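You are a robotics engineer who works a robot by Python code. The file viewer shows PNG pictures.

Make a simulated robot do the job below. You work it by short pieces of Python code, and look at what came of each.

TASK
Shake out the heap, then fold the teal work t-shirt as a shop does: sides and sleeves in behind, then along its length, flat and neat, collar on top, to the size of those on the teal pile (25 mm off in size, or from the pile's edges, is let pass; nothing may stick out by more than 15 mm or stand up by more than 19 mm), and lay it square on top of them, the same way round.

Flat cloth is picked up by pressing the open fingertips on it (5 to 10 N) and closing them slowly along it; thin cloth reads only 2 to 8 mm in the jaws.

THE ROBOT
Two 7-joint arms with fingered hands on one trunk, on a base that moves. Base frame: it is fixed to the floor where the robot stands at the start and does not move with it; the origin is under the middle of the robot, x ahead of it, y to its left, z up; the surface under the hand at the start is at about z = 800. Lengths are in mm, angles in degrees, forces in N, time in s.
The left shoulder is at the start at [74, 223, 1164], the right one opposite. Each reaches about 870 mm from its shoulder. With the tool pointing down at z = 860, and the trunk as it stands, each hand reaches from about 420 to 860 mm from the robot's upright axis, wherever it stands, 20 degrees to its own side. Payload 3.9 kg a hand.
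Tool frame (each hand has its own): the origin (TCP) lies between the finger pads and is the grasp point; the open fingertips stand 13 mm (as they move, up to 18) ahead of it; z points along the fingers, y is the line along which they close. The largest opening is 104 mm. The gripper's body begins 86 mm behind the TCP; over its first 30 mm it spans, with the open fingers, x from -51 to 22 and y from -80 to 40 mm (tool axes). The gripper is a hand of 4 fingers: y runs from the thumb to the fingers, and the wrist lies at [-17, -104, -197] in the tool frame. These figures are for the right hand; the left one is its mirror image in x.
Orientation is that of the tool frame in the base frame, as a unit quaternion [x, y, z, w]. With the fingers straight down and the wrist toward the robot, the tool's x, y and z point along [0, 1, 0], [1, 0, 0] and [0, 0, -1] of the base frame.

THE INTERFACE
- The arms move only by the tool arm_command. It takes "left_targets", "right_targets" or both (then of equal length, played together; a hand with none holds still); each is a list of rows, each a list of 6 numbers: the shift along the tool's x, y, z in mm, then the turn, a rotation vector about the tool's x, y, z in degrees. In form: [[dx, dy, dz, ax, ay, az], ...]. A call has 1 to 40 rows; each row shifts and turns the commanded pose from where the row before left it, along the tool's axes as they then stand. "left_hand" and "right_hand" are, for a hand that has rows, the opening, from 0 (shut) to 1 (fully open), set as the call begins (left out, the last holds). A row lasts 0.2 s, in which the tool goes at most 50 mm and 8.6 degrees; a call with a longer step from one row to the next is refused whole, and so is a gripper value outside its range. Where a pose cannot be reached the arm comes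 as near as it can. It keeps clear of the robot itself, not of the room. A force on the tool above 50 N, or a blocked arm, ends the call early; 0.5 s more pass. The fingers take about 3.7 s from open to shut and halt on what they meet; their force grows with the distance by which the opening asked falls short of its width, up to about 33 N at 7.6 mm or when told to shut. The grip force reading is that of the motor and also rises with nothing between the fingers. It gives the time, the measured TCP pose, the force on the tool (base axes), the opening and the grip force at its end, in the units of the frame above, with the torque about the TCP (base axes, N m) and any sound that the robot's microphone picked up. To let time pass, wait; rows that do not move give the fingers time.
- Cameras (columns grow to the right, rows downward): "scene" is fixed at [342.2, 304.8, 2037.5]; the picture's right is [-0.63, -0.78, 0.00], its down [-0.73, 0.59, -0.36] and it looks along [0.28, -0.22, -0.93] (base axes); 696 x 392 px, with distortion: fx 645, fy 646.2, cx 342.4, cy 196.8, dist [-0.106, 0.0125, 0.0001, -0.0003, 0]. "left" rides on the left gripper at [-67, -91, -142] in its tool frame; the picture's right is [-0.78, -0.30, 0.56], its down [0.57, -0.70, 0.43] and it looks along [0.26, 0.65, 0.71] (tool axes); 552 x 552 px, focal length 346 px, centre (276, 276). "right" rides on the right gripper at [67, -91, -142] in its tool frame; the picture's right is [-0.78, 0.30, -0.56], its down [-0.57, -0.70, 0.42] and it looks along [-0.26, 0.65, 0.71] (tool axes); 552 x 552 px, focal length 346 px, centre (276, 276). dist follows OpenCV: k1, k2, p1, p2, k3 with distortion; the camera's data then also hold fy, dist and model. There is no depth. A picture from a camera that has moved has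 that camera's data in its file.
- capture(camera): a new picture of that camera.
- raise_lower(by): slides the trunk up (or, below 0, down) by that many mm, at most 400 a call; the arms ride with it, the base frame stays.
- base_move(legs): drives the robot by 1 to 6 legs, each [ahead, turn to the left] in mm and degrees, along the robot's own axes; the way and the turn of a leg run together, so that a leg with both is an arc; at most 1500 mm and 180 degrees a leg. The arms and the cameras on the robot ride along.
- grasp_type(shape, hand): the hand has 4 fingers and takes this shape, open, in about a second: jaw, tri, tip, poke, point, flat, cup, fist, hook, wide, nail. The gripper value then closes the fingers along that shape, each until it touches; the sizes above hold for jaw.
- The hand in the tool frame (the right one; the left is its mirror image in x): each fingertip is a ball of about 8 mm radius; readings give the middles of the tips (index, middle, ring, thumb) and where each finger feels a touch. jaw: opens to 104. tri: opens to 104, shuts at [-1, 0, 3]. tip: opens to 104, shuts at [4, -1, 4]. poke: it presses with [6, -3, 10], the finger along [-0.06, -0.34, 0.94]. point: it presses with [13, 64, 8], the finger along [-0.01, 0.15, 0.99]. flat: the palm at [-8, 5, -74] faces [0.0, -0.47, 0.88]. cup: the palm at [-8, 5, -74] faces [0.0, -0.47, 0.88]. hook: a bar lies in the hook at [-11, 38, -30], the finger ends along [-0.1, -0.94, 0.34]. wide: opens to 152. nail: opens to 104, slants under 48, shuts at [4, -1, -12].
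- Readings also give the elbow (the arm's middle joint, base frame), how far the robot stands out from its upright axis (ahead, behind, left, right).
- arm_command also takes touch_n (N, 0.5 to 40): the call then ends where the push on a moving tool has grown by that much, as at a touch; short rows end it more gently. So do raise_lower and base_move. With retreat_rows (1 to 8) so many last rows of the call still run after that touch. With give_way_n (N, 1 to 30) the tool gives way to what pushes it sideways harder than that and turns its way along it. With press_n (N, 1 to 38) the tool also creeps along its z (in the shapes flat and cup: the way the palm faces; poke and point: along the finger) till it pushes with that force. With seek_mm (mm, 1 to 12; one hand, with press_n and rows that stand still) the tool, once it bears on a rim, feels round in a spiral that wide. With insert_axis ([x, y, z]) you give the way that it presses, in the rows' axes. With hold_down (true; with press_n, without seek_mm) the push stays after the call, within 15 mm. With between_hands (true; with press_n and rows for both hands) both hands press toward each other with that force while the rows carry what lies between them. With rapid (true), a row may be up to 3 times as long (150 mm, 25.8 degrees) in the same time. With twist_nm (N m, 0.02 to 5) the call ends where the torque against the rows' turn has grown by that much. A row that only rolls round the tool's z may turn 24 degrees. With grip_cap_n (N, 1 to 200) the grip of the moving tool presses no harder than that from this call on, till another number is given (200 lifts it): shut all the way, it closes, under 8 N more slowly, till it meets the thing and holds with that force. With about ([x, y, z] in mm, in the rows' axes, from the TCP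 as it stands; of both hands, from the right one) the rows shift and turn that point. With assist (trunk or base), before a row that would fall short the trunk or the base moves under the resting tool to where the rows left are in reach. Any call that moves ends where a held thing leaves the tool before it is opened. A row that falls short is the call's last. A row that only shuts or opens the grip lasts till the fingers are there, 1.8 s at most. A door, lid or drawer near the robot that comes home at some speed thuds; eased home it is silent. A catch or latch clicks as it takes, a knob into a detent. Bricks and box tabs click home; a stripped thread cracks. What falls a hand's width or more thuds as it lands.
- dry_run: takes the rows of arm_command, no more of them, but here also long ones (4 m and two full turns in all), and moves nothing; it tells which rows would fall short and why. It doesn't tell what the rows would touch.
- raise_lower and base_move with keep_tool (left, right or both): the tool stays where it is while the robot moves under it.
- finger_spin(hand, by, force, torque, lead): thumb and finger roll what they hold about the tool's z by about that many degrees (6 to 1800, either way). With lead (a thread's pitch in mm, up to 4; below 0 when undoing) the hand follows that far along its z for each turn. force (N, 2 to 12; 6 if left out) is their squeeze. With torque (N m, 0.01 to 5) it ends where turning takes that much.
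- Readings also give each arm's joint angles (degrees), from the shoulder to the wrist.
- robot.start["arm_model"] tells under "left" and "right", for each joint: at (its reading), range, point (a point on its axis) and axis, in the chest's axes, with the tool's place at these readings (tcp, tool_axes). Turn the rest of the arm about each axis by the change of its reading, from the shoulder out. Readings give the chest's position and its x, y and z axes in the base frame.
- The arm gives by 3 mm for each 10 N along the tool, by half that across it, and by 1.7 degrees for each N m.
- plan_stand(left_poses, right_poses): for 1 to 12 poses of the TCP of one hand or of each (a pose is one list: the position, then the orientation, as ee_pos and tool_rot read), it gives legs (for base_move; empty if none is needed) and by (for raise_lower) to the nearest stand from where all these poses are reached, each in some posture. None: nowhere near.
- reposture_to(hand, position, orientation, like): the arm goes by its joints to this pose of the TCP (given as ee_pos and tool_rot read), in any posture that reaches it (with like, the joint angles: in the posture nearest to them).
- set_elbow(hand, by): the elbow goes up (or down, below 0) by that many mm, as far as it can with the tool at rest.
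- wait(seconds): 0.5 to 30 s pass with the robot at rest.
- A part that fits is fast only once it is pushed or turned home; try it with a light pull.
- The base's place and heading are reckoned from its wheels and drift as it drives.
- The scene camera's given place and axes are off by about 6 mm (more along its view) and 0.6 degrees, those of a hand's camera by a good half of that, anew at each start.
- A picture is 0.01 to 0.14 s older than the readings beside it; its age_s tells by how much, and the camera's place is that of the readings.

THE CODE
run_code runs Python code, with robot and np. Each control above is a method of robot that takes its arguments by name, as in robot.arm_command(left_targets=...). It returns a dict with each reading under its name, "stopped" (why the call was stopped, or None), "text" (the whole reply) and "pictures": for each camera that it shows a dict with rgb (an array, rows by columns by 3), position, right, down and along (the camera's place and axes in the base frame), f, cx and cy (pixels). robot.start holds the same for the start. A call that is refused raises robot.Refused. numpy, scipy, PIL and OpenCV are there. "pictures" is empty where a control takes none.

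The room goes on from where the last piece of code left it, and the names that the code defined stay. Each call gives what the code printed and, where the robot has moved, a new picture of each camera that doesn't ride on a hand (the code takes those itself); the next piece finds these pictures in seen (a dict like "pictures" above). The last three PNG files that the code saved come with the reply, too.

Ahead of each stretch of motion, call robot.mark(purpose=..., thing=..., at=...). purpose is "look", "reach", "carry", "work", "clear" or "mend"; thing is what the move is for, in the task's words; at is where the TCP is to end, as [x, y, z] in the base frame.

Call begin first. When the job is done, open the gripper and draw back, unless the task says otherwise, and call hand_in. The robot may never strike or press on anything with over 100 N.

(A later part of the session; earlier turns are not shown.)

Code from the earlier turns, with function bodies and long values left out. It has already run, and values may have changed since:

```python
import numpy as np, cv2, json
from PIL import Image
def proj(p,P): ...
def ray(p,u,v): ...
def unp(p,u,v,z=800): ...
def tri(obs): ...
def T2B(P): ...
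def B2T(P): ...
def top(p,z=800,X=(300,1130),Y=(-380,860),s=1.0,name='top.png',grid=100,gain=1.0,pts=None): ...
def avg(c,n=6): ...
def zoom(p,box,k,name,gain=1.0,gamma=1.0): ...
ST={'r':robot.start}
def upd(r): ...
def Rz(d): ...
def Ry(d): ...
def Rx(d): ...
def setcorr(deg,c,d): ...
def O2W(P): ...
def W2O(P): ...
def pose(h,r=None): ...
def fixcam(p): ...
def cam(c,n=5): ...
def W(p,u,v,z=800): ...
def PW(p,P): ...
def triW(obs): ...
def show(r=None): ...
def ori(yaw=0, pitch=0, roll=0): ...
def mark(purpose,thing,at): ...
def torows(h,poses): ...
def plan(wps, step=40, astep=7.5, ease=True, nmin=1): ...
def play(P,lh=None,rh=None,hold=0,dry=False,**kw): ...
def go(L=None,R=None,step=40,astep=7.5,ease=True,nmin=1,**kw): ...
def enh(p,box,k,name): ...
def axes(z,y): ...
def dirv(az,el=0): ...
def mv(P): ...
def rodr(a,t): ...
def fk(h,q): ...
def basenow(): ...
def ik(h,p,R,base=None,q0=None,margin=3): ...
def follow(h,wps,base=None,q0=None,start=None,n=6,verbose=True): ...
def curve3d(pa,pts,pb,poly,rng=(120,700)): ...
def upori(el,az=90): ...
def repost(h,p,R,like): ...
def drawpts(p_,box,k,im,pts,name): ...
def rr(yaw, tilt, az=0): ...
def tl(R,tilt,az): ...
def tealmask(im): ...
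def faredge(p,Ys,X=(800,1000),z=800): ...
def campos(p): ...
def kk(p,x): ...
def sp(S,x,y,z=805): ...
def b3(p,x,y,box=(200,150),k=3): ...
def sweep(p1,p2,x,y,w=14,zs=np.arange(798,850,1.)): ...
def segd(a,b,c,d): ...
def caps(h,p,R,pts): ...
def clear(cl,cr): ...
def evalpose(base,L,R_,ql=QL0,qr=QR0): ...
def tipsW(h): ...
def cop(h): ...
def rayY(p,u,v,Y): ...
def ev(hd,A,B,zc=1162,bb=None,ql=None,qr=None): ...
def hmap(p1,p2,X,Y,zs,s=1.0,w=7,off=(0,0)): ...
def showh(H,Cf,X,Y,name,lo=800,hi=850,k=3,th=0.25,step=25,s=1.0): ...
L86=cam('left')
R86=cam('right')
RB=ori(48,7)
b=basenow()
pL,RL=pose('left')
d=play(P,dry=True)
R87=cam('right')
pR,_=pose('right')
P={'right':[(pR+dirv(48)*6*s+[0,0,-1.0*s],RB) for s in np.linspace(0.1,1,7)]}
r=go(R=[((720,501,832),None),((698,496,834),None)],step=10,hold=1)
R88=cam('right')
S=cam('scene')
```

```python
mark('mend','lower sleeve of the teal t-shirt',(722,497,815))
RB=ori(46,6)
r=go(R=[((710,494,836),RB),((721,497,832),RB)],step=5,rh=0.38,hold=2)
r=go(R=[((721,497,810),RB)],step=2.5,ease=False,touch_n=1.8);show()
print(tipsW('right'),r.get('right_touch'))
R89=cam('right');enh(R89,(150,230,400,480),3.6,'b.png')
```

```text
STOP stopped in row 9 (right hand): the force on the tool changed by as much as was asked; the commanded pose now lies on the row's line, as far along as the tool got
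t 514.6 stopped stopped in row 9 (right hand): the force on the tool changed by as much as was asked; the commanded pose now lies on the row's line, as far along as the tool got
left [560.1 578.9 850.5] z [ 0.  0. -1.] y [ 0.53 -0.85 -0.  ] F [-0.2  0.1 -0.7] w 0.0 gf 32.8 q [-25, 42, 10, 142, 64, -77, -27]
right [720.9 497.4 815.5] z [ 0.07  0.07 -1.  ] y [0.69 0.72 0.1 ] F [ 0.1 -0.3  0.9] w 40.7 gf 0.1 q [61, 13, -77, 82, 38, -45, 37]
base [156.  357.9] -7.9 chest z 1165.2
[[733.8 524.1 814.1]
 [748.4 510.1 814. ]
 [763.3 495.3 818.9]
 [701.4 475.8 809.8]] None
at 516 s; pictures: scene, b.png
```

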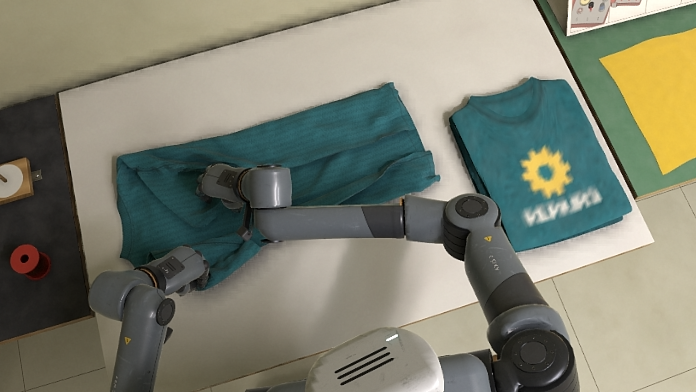

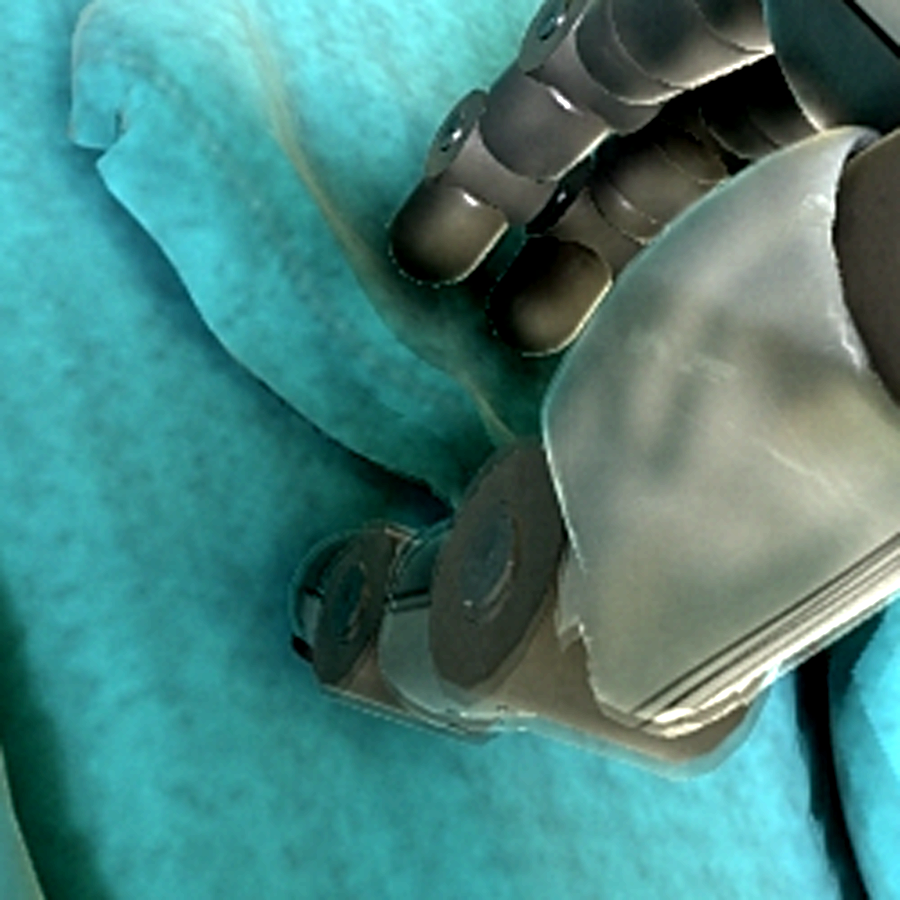

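```python
pR,_=pose('right')
P={'right':[(pR+dirv(46)*9*s+[0,0,0.3],ori(46,6+4*s)) for s in np.linspace(0.1,1,7)]}
r=play(P,rh=0,hold=3);show();print(r['right_fingertips'])
R90=cam('right');enh(R90,(150,230,400,480),3.6,'b.png')
```

```text
t 520.7 stopped None
left [560.  578.9 850.6] z [ 0.  0. -1.] y [ 0.53 -0.85 -0.  ] F [ 0.   0.5 -0.5] w 0.0 gf 33.0 q [-25, 42, 10, 142, 64, -77, -27]
right [726.2 503.6 816. ] z [ 0.12  0.13 -0.98] y [0.69 0.7  0.18] F [-0.4 -0.7  1.8] w 0.0 gf 33.1 q [58, 13, -76, 82, 31, -41, 40]
base [156.  357.9] -7.9 chest z 1165.2
[[6.4, 2.9, 4.2], [-10.8, 6.0, 5.3], [-29.6, 0.7, 1.3], [-1.0, -12.2, 4.0]]
at 521 s; pictures: scene, b.png
```

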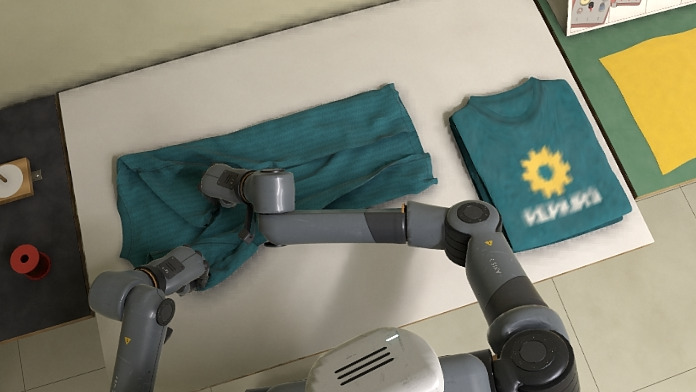

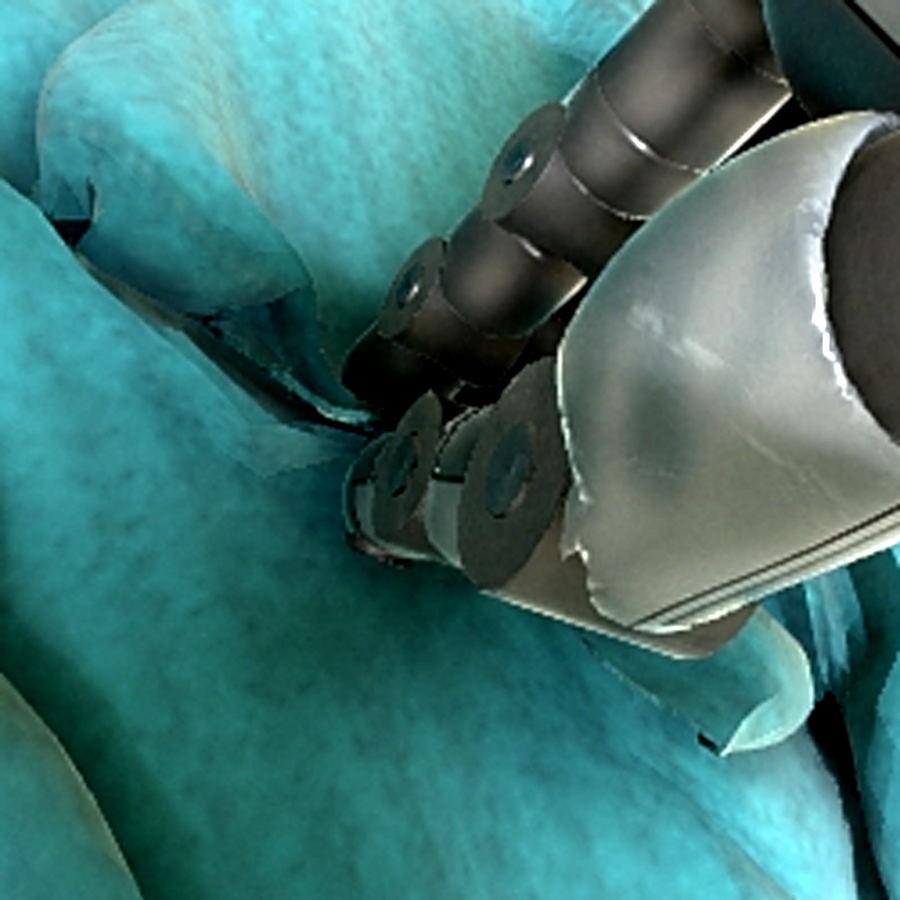

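```python
r=go(R=[((722,501,828),None),((708,495,834),None)],step=9,hold=1);show();print(r['right_fingertips'])
R91=cam('right');L91=cam('left');S=cam('scene')
enh(R91,(100,180,450,552),2.6,'b.png')
top(S,815,(500,930),(300,780),2.4,'a.png',gain=1.8,grid=50)
Image.fromarray(np.hstack([L91['rgb'],R91['rgb']])).resize((1656,828)).save('c.png')
```

```text
t 522.2 stopped None
left [560.3 579.1 850.4] z [-0.  0. -1.] y [ 0.53 -0.85 -0.  ] F [-0.1  0.4 -0.5] w 0.0 gf 32.7 q [-25, 42, 10, 142, 64, -77, -27]
right [708.5 494.8 833.4] z [ 0.12  0.13 -0.98] y [0.69 0.7  0.18] F [ 0.2 -0.2  0.4] w 0.0 gf 33.2 q [57, 17, -75, 89, 30, -45, 41]
base [156.  357.9] -7.9 chest z 1165.2
[[6.4, 2.9, 4.2], [-10.8, 6.0, 5.3], [-29.6, 0.7, 1.3], [-1.0, -12.2, 4.0]]
at 522 s; pictures: scene, b.png, a.png, c.png
```

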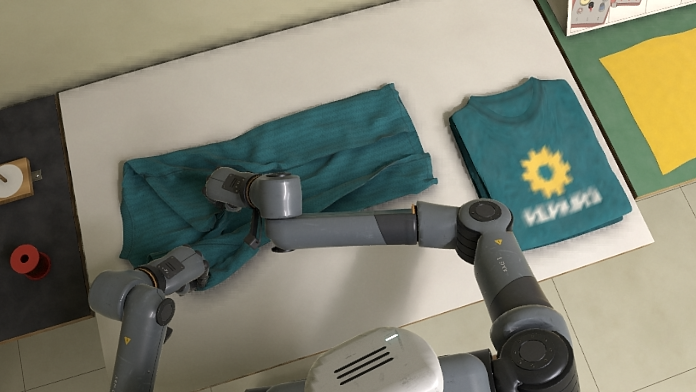

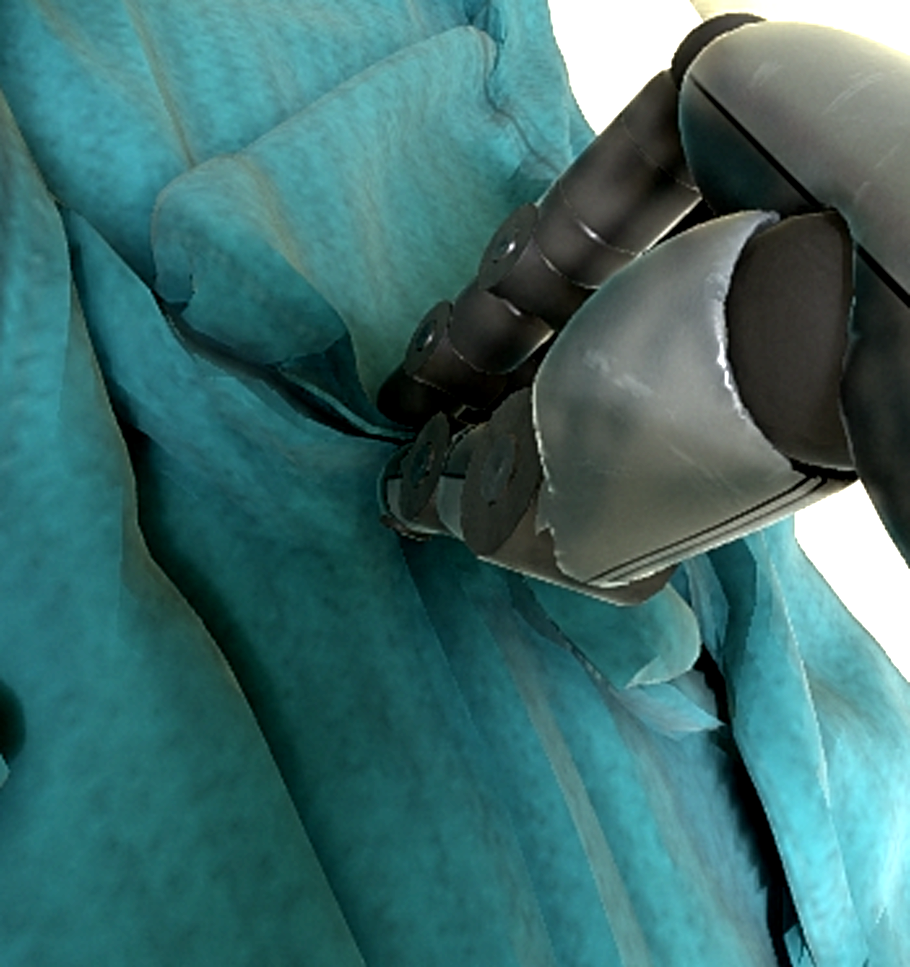

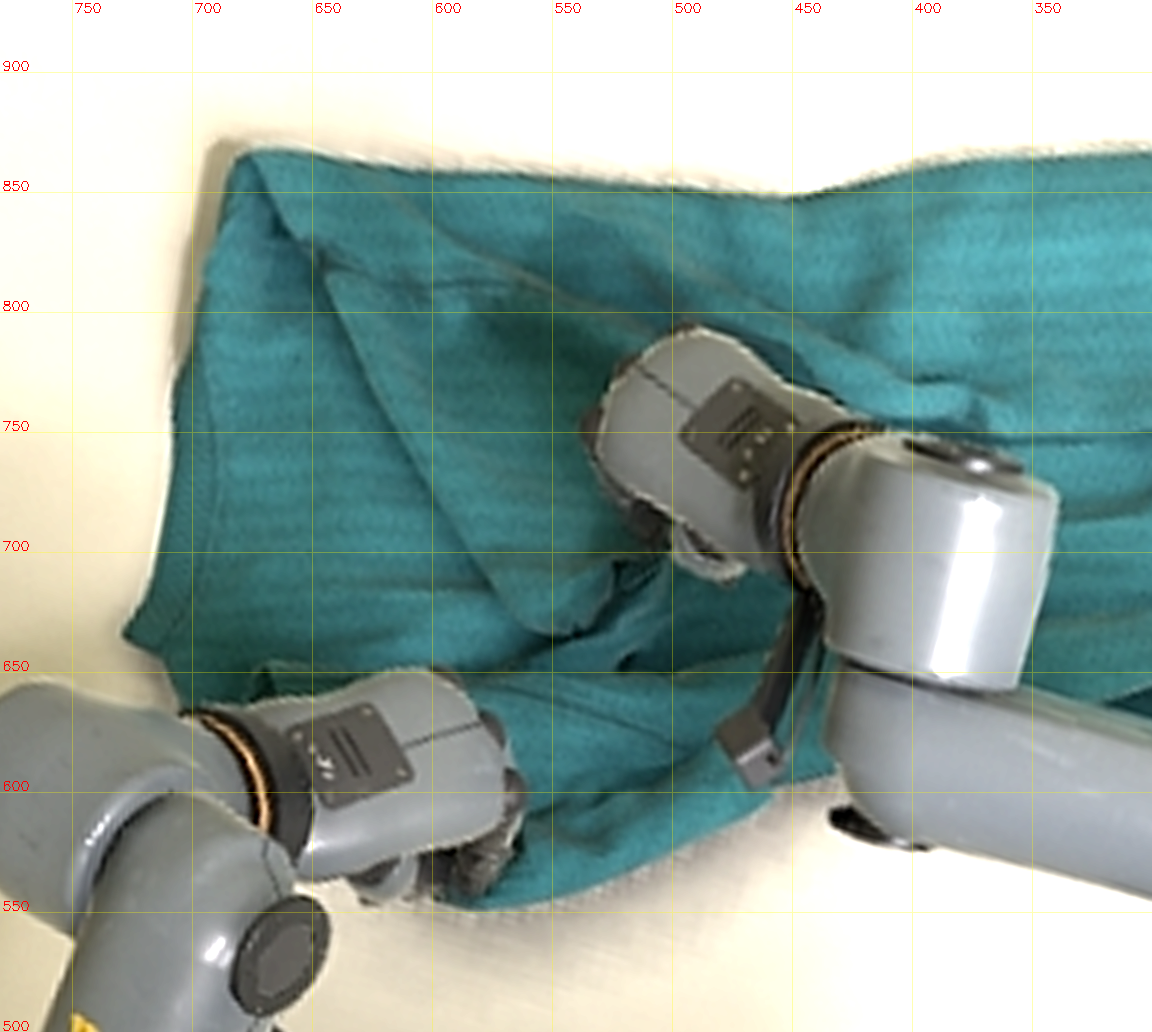

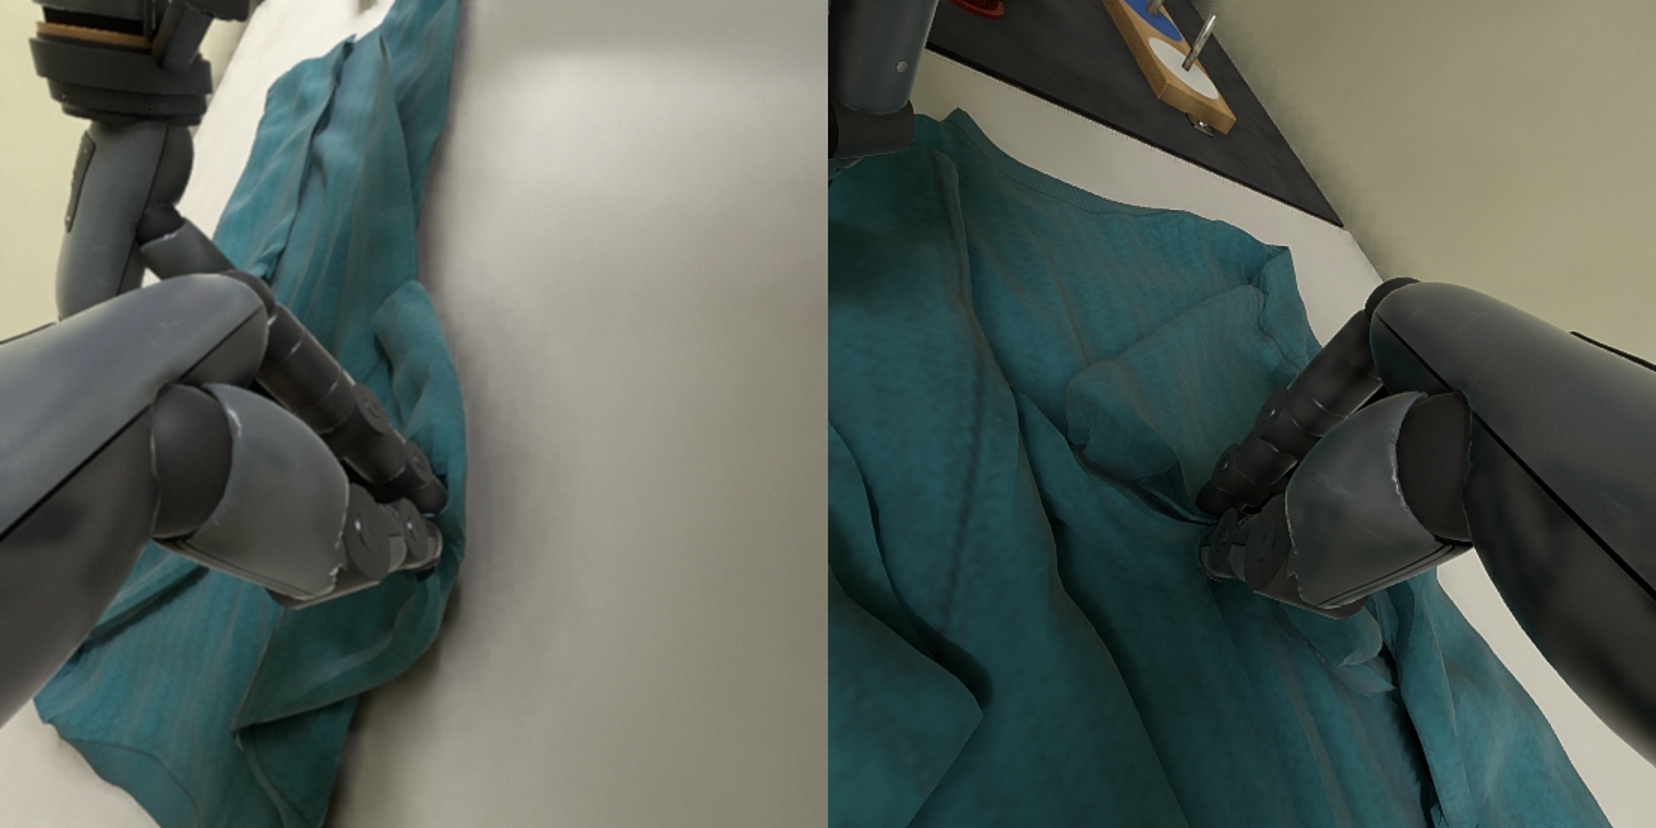

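```python
mark('mend','ridge in the back of the teal t-shirt',(715,491,815))
r=go(R=[((720,499,824),None),((724,502,815.5),None)],step=9)
pR,_=pose('right')
P={'right':[(np.array([724,502,815.3])-dirv(46)*14*s,ori(46,10-4*s)) for s in np.linspace(0.1,1,7)]}
r=play(P,rh=0.38,hold=1);show()
r=go(R=[((714,492,835),None),((712,488,858),None)],step=15,hold=1)
R92=cam('right');S=cam('scene')
top(R92,812,(580,900),(380,720),3.0,'b.png',gain=1.8,grid=50,pts=tipsW('right'))
top(S,815,(500,930),(50,780),1.8,'a.png',gain=1.8,grid=50)
Image.fromarray(R92['rgb']).resize((828,828)).save('c.png')
```

```text
t 525.6 stopped None
left [560.2 579.  850.5] z [ 0.  0. -1.] y [ 0.53 -0.85 -0.  ] F [ 0.1  0.4 -0.5] w 0.0 gf 32.8 q [-25, 42, 10, 142, 64, -77, -27]
right [714.6 491.5 814.4] z [ 0.07  0.08 -0.99] y [0.69 0.72 0.1 ] F [-0.1 -0.4  0.7] w 23.7 gf 2.9 q [60, 15, -76, 84, 36, -46, 37]
base [156.  357.9] -7.9 chest z 1165.2
at 527 s; pictures: scene, b.png, a.png, c.png
```

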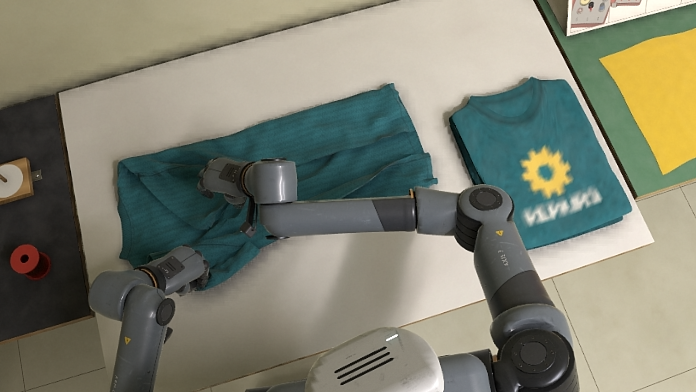

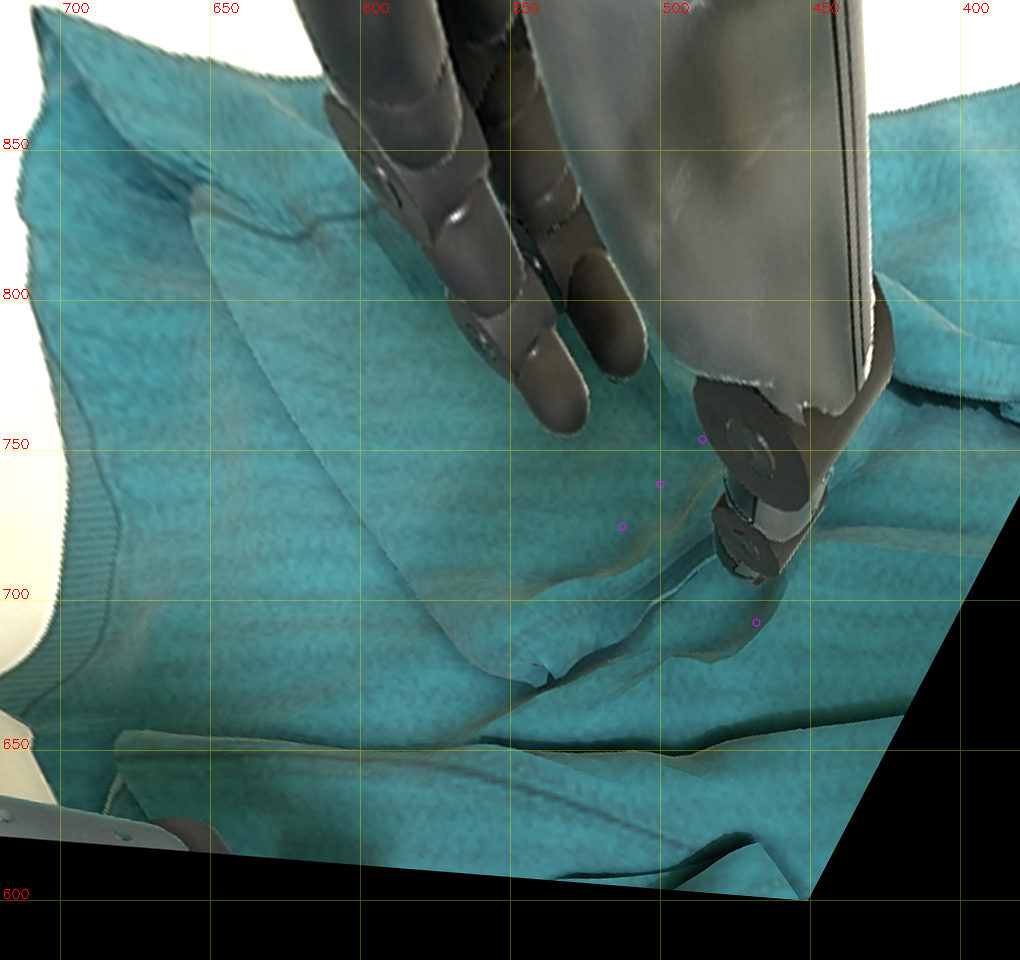

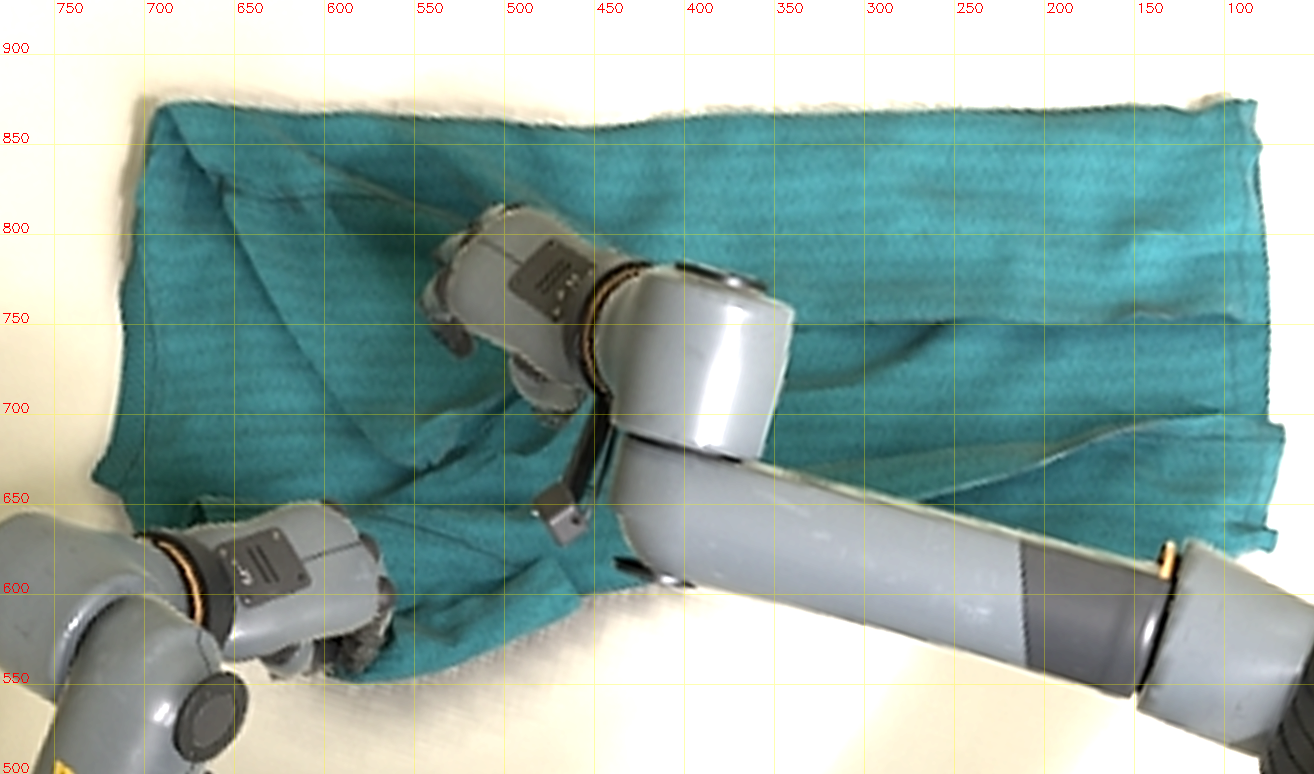

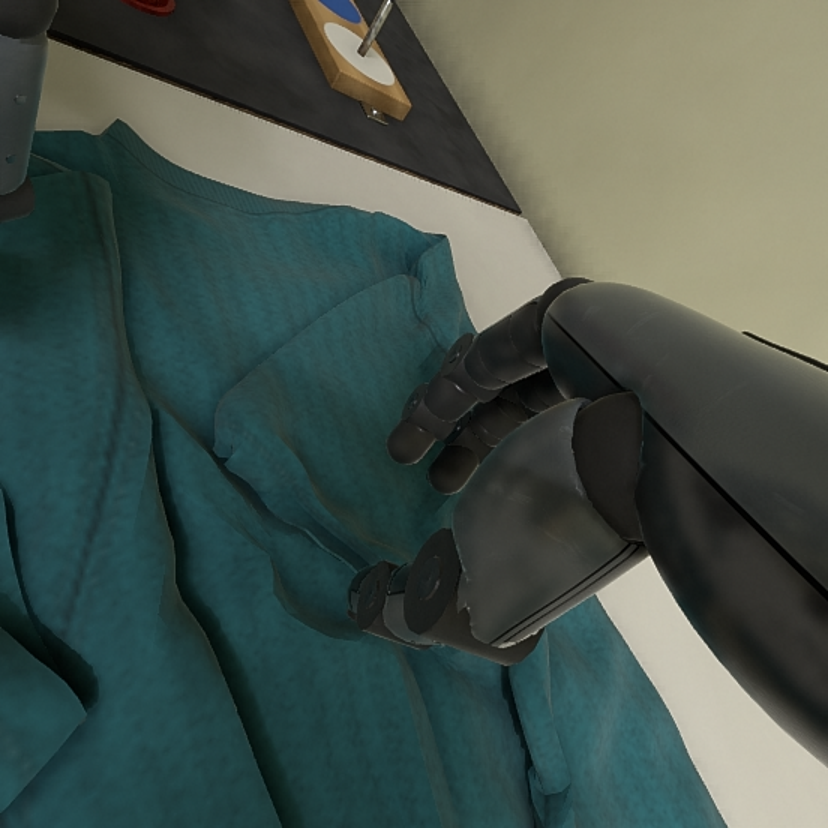

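```python
mark('reach','lower sleeve of the teal t-shirt',(748,455,820))
RB=ori(80,7)
P=plan({'right':[((748,455,856),RB)]},step=20)
d=play(P,dry=True)
if 'every row' in d['text']:
    r=play(P,rh=0.35,hold=1);show()
R93=cam('right');S=cam('scene')
top(R93,815,(620,880),(330,630),3.2,'b.png',gain=1.8,grid=50,pts=tipsW('right'))
Image.fromarray(R93['rgb']).resize((828,828)).save('c.png')
```

```text
every row is in reach
right fingertips at the last pose, as now bent (base frame): [[888.0, 193.0, 855.0], [906.0, 184.0, 855.0], [924.0, 173.0, 859.0], [868.0, 142.0, 849.0]]
t 528.5 stopped None
left [560.3 578.9 850.5] z [ 0.  0. -1.] y [ 0.53 -0.85 -0.  ] F [-0.1  0.3 -0.4] w 0.0 gf 32.6 q [-25, 42, 10, 142, 64, -77, -27]
right [747.6 456.2 855.4] z [ 0.02  0.13 -0.99] y [0.18 0.98 0.13] F [-0.3 -0.2  0.3] w 35.7 gf 0.1 q [70, 17, -68, 72, 92, -48, -32]
base [156.  357.9] -7.9 chest z 1165.2
at 529 s; pictures: scene, b.png, c.png
```

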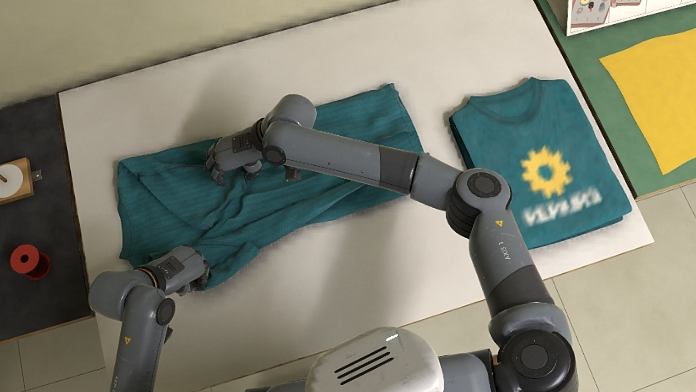

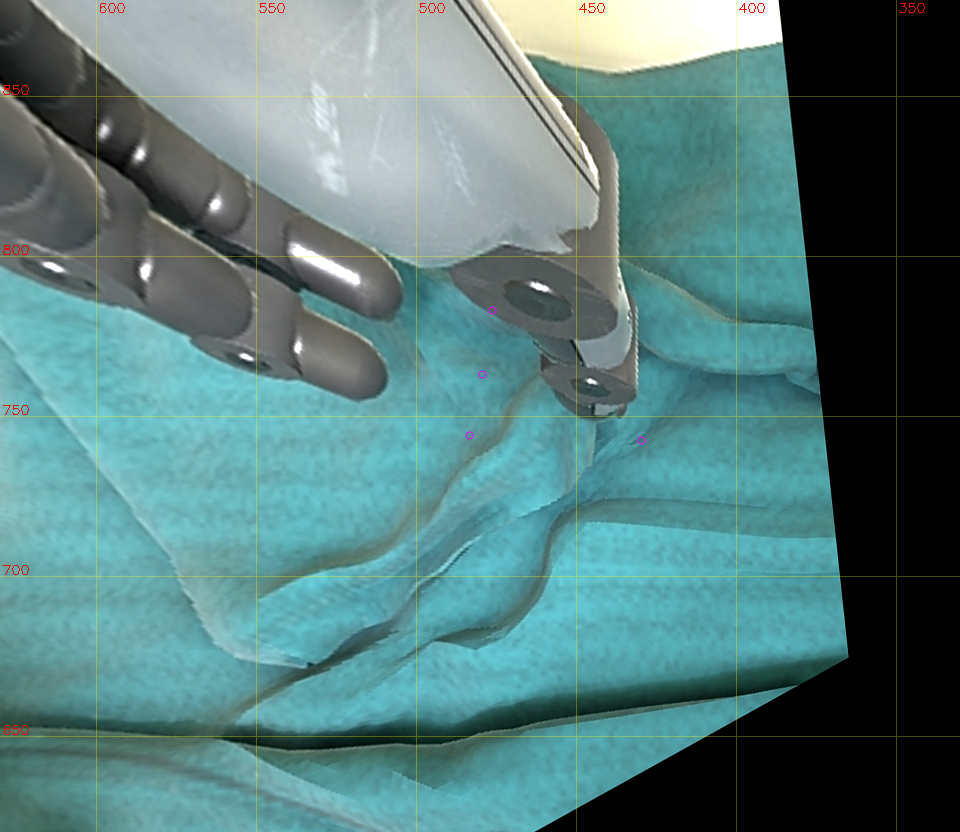

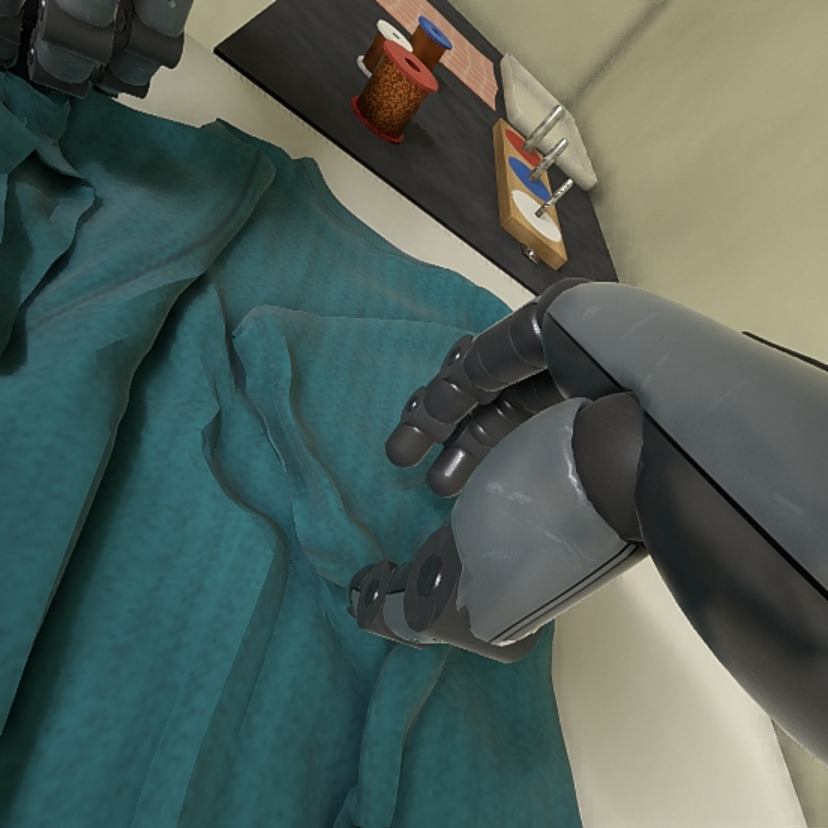

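```python
mark('work','lower sleeve of the teal t-shirt',(690,497,828))
RB=ori(44,6)
r=go(R=[((724,498,848),ori(48,6)),((723,499,832),RB)],step=16,rh=0.27)
r=go(R=[((723,499,819.5),RB)],step=6,touch_n=4,hold=1)
R94=cam('right')
pR,_=pose('right')
P={'right':[(pR+dirv(44)*4*s+[0,0,-0.5*s],RB) for s in np.linspace(0.1,1,5)]}
r=play(P,rh=0,hold=3);show();print(r['right_fingertips'])
R95=cam('right');enh(R94,(150,230,400,480),3.2,'a.png');enh(R95,(150,230,400,480),3.2,'b.png')
```

```text
t 533.4 stopped None
left [560.2 579.  850.5] z [ 0.  0. -1.] y [ 0.53 -0.85 -0.  ] F [-0.1  0.3 -0.4] w 0.0 gf 32.5 q [-25, 42, 10, 142, 64, -77, -27]
right [726.  501.3 818.7] z [ 0.08  0.07 -0.99] y [0.72 0.69 0.1 ] F [-0.4 -0.6  0.6] w 0.0 gf 33.1 q [64, 13, -79, 81, 37, -45, 42]
base [156.  357.9] -7.9 chest z 1165.2
[[6.6, 6.5, 5.1], [-10.6, 6.8, 6.3], [-28.8, 0.0, -0.5], [-0.9, -5.9, 4.3]]
at 534 s; pictures: scene, a.png, b.png
```

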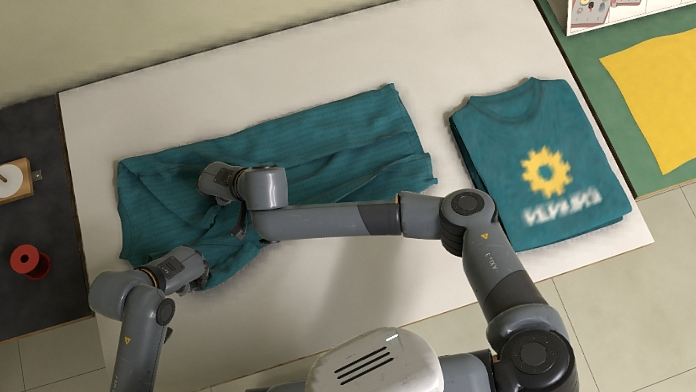

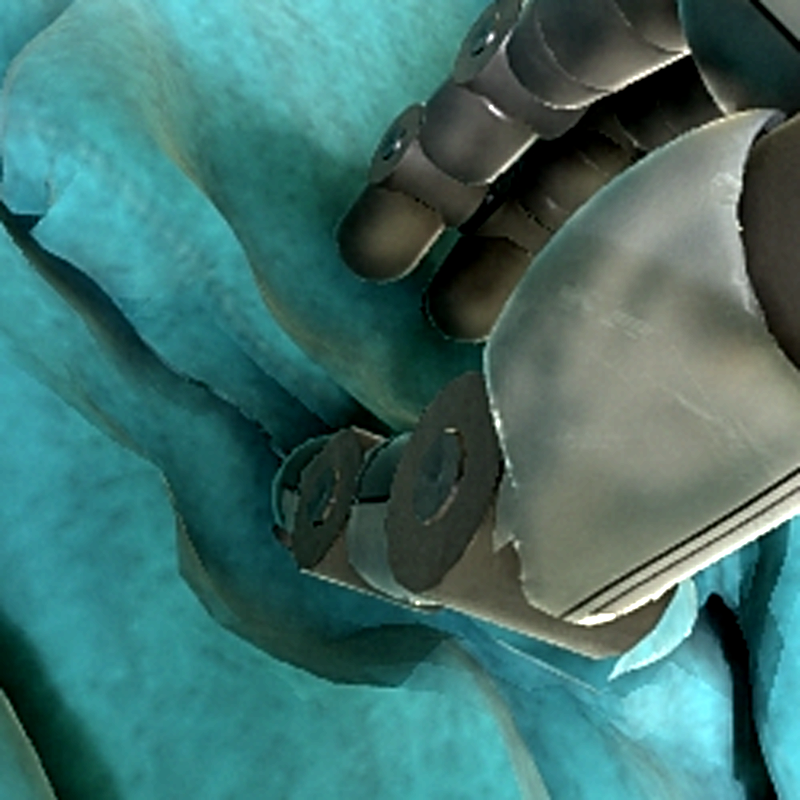

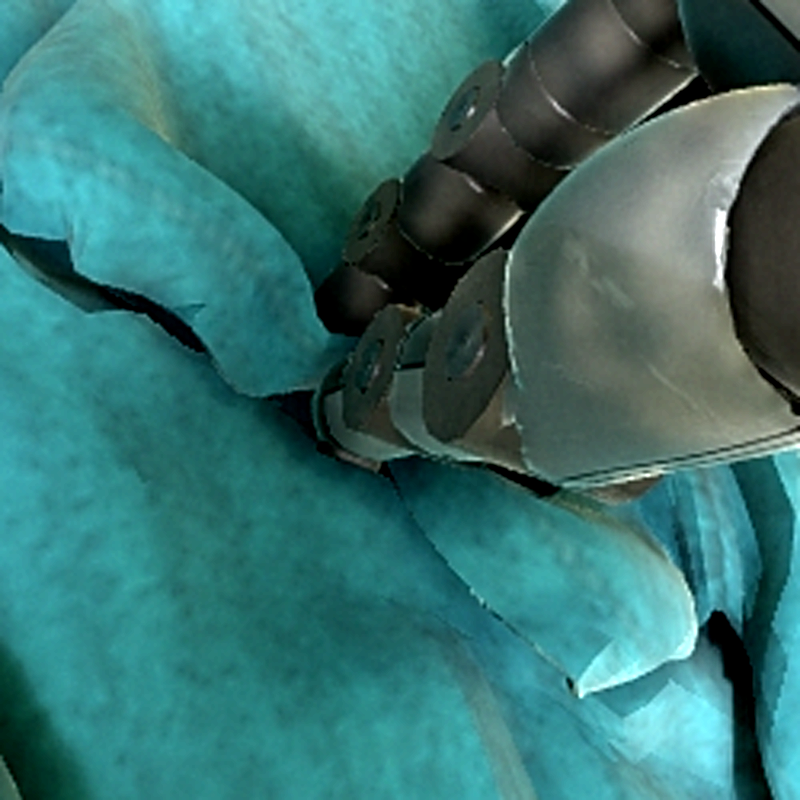

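```python
r=go(R=[((721,500,830),None),((706,497,836),None)],step=9,hold=1);show();print(r['right_fingertips'])
R96=cam('right');S=cam('scene')
enh(R96,(100,150,450,552),2.4,'b.png')
top(S,815,(500,930),(300,780),2.4,'a.png',gain=1.8,grid=50)
```

```text
t 534.9 stopped None
left [560.2 579.  850.4] z [-0.  0. -1.] y [ 0.53 -0.85 -0.  ] F [-0.1  0.3 -0.5] w 0.0 gf 33.3 q [-25, 42, 10, 142, 64, -77, -27]
right [705.9 496.9 836.6] z [ 0.08  0.07 -0.99] y [0.72 0.69 0.1 ] F [ 0.  -0.3  0.5] w 0.0 gf 32.7 q [64, 16, -79, 89, 35, -48, 46]
base [156.  357.9] -7.9 chest z 1165.7
[[6.6, 6.5, 5.1], [-10.6, 6.8, 6.3], [-28.8, 0.0, -0.5], [-1.5, -6.0, 3.2]]
at 535 s; pictures: scene, b.png, a.png
```

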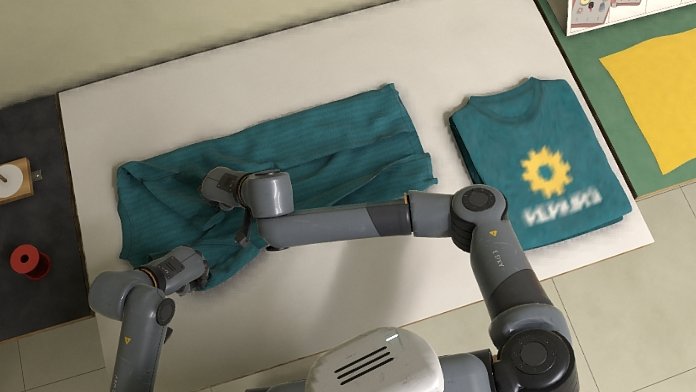

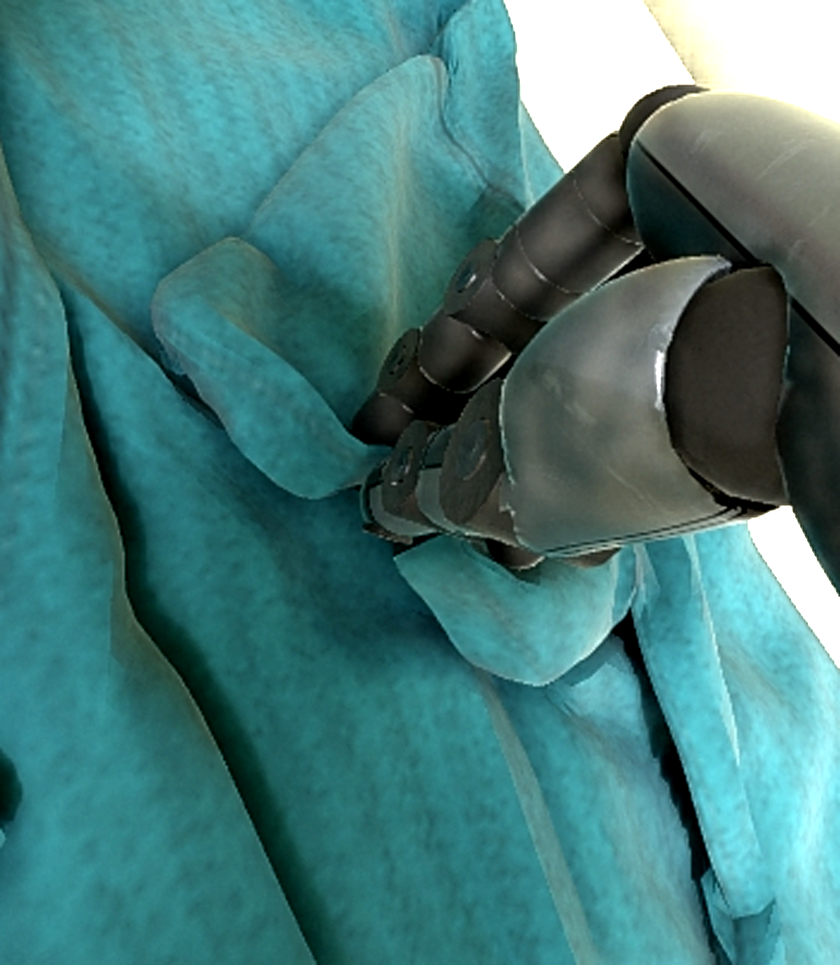

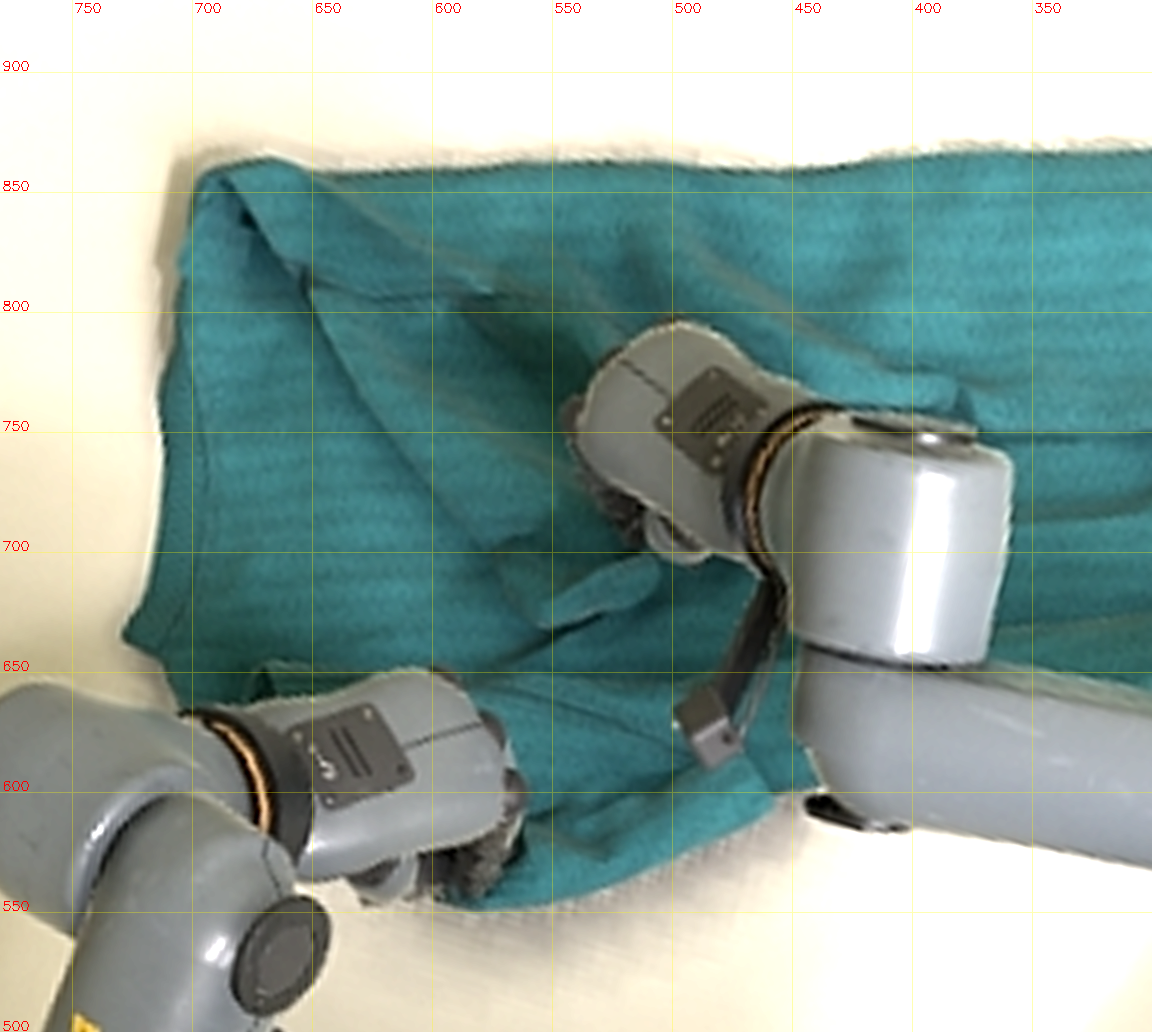

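```python
r=go(R=[((690,508,836),ori(40,9)),((682,514,826),ori(38,12)),((682,514,821),ori(38,12))],step=9,hold=1);show()
R97=cam('right');S=cam('scene')
enh(R97,(100,150,450,552),2.4,'b.png')
top(S,815,(500,930),(300,780),2.4,'a.png',gain=1.8,grid=50)
```

```text
t 536.5 stopped None
left [560.3 579.  850.5] z [ 0.  0. -1.] y [ 0.53 -0.85 -0.  ] F [-0.   0.3 -0.5] w 0.0 gf 33.4 q [-25, 42, 10, 142, 64, -77, -27]
right [681.5 514.5 821.3] z [ 0.16  0.13 -0.98] y [0.77 0.6  0.21] F [ 0.1 -0.4  0.6] w 0.0 gf 32.9 q [55, 14, -80, 91, 15, -50, 59]
base [156.  357.9] -7.9 chest z 1165.7
at 537 s; pictures: scene, b.png, a.png
```

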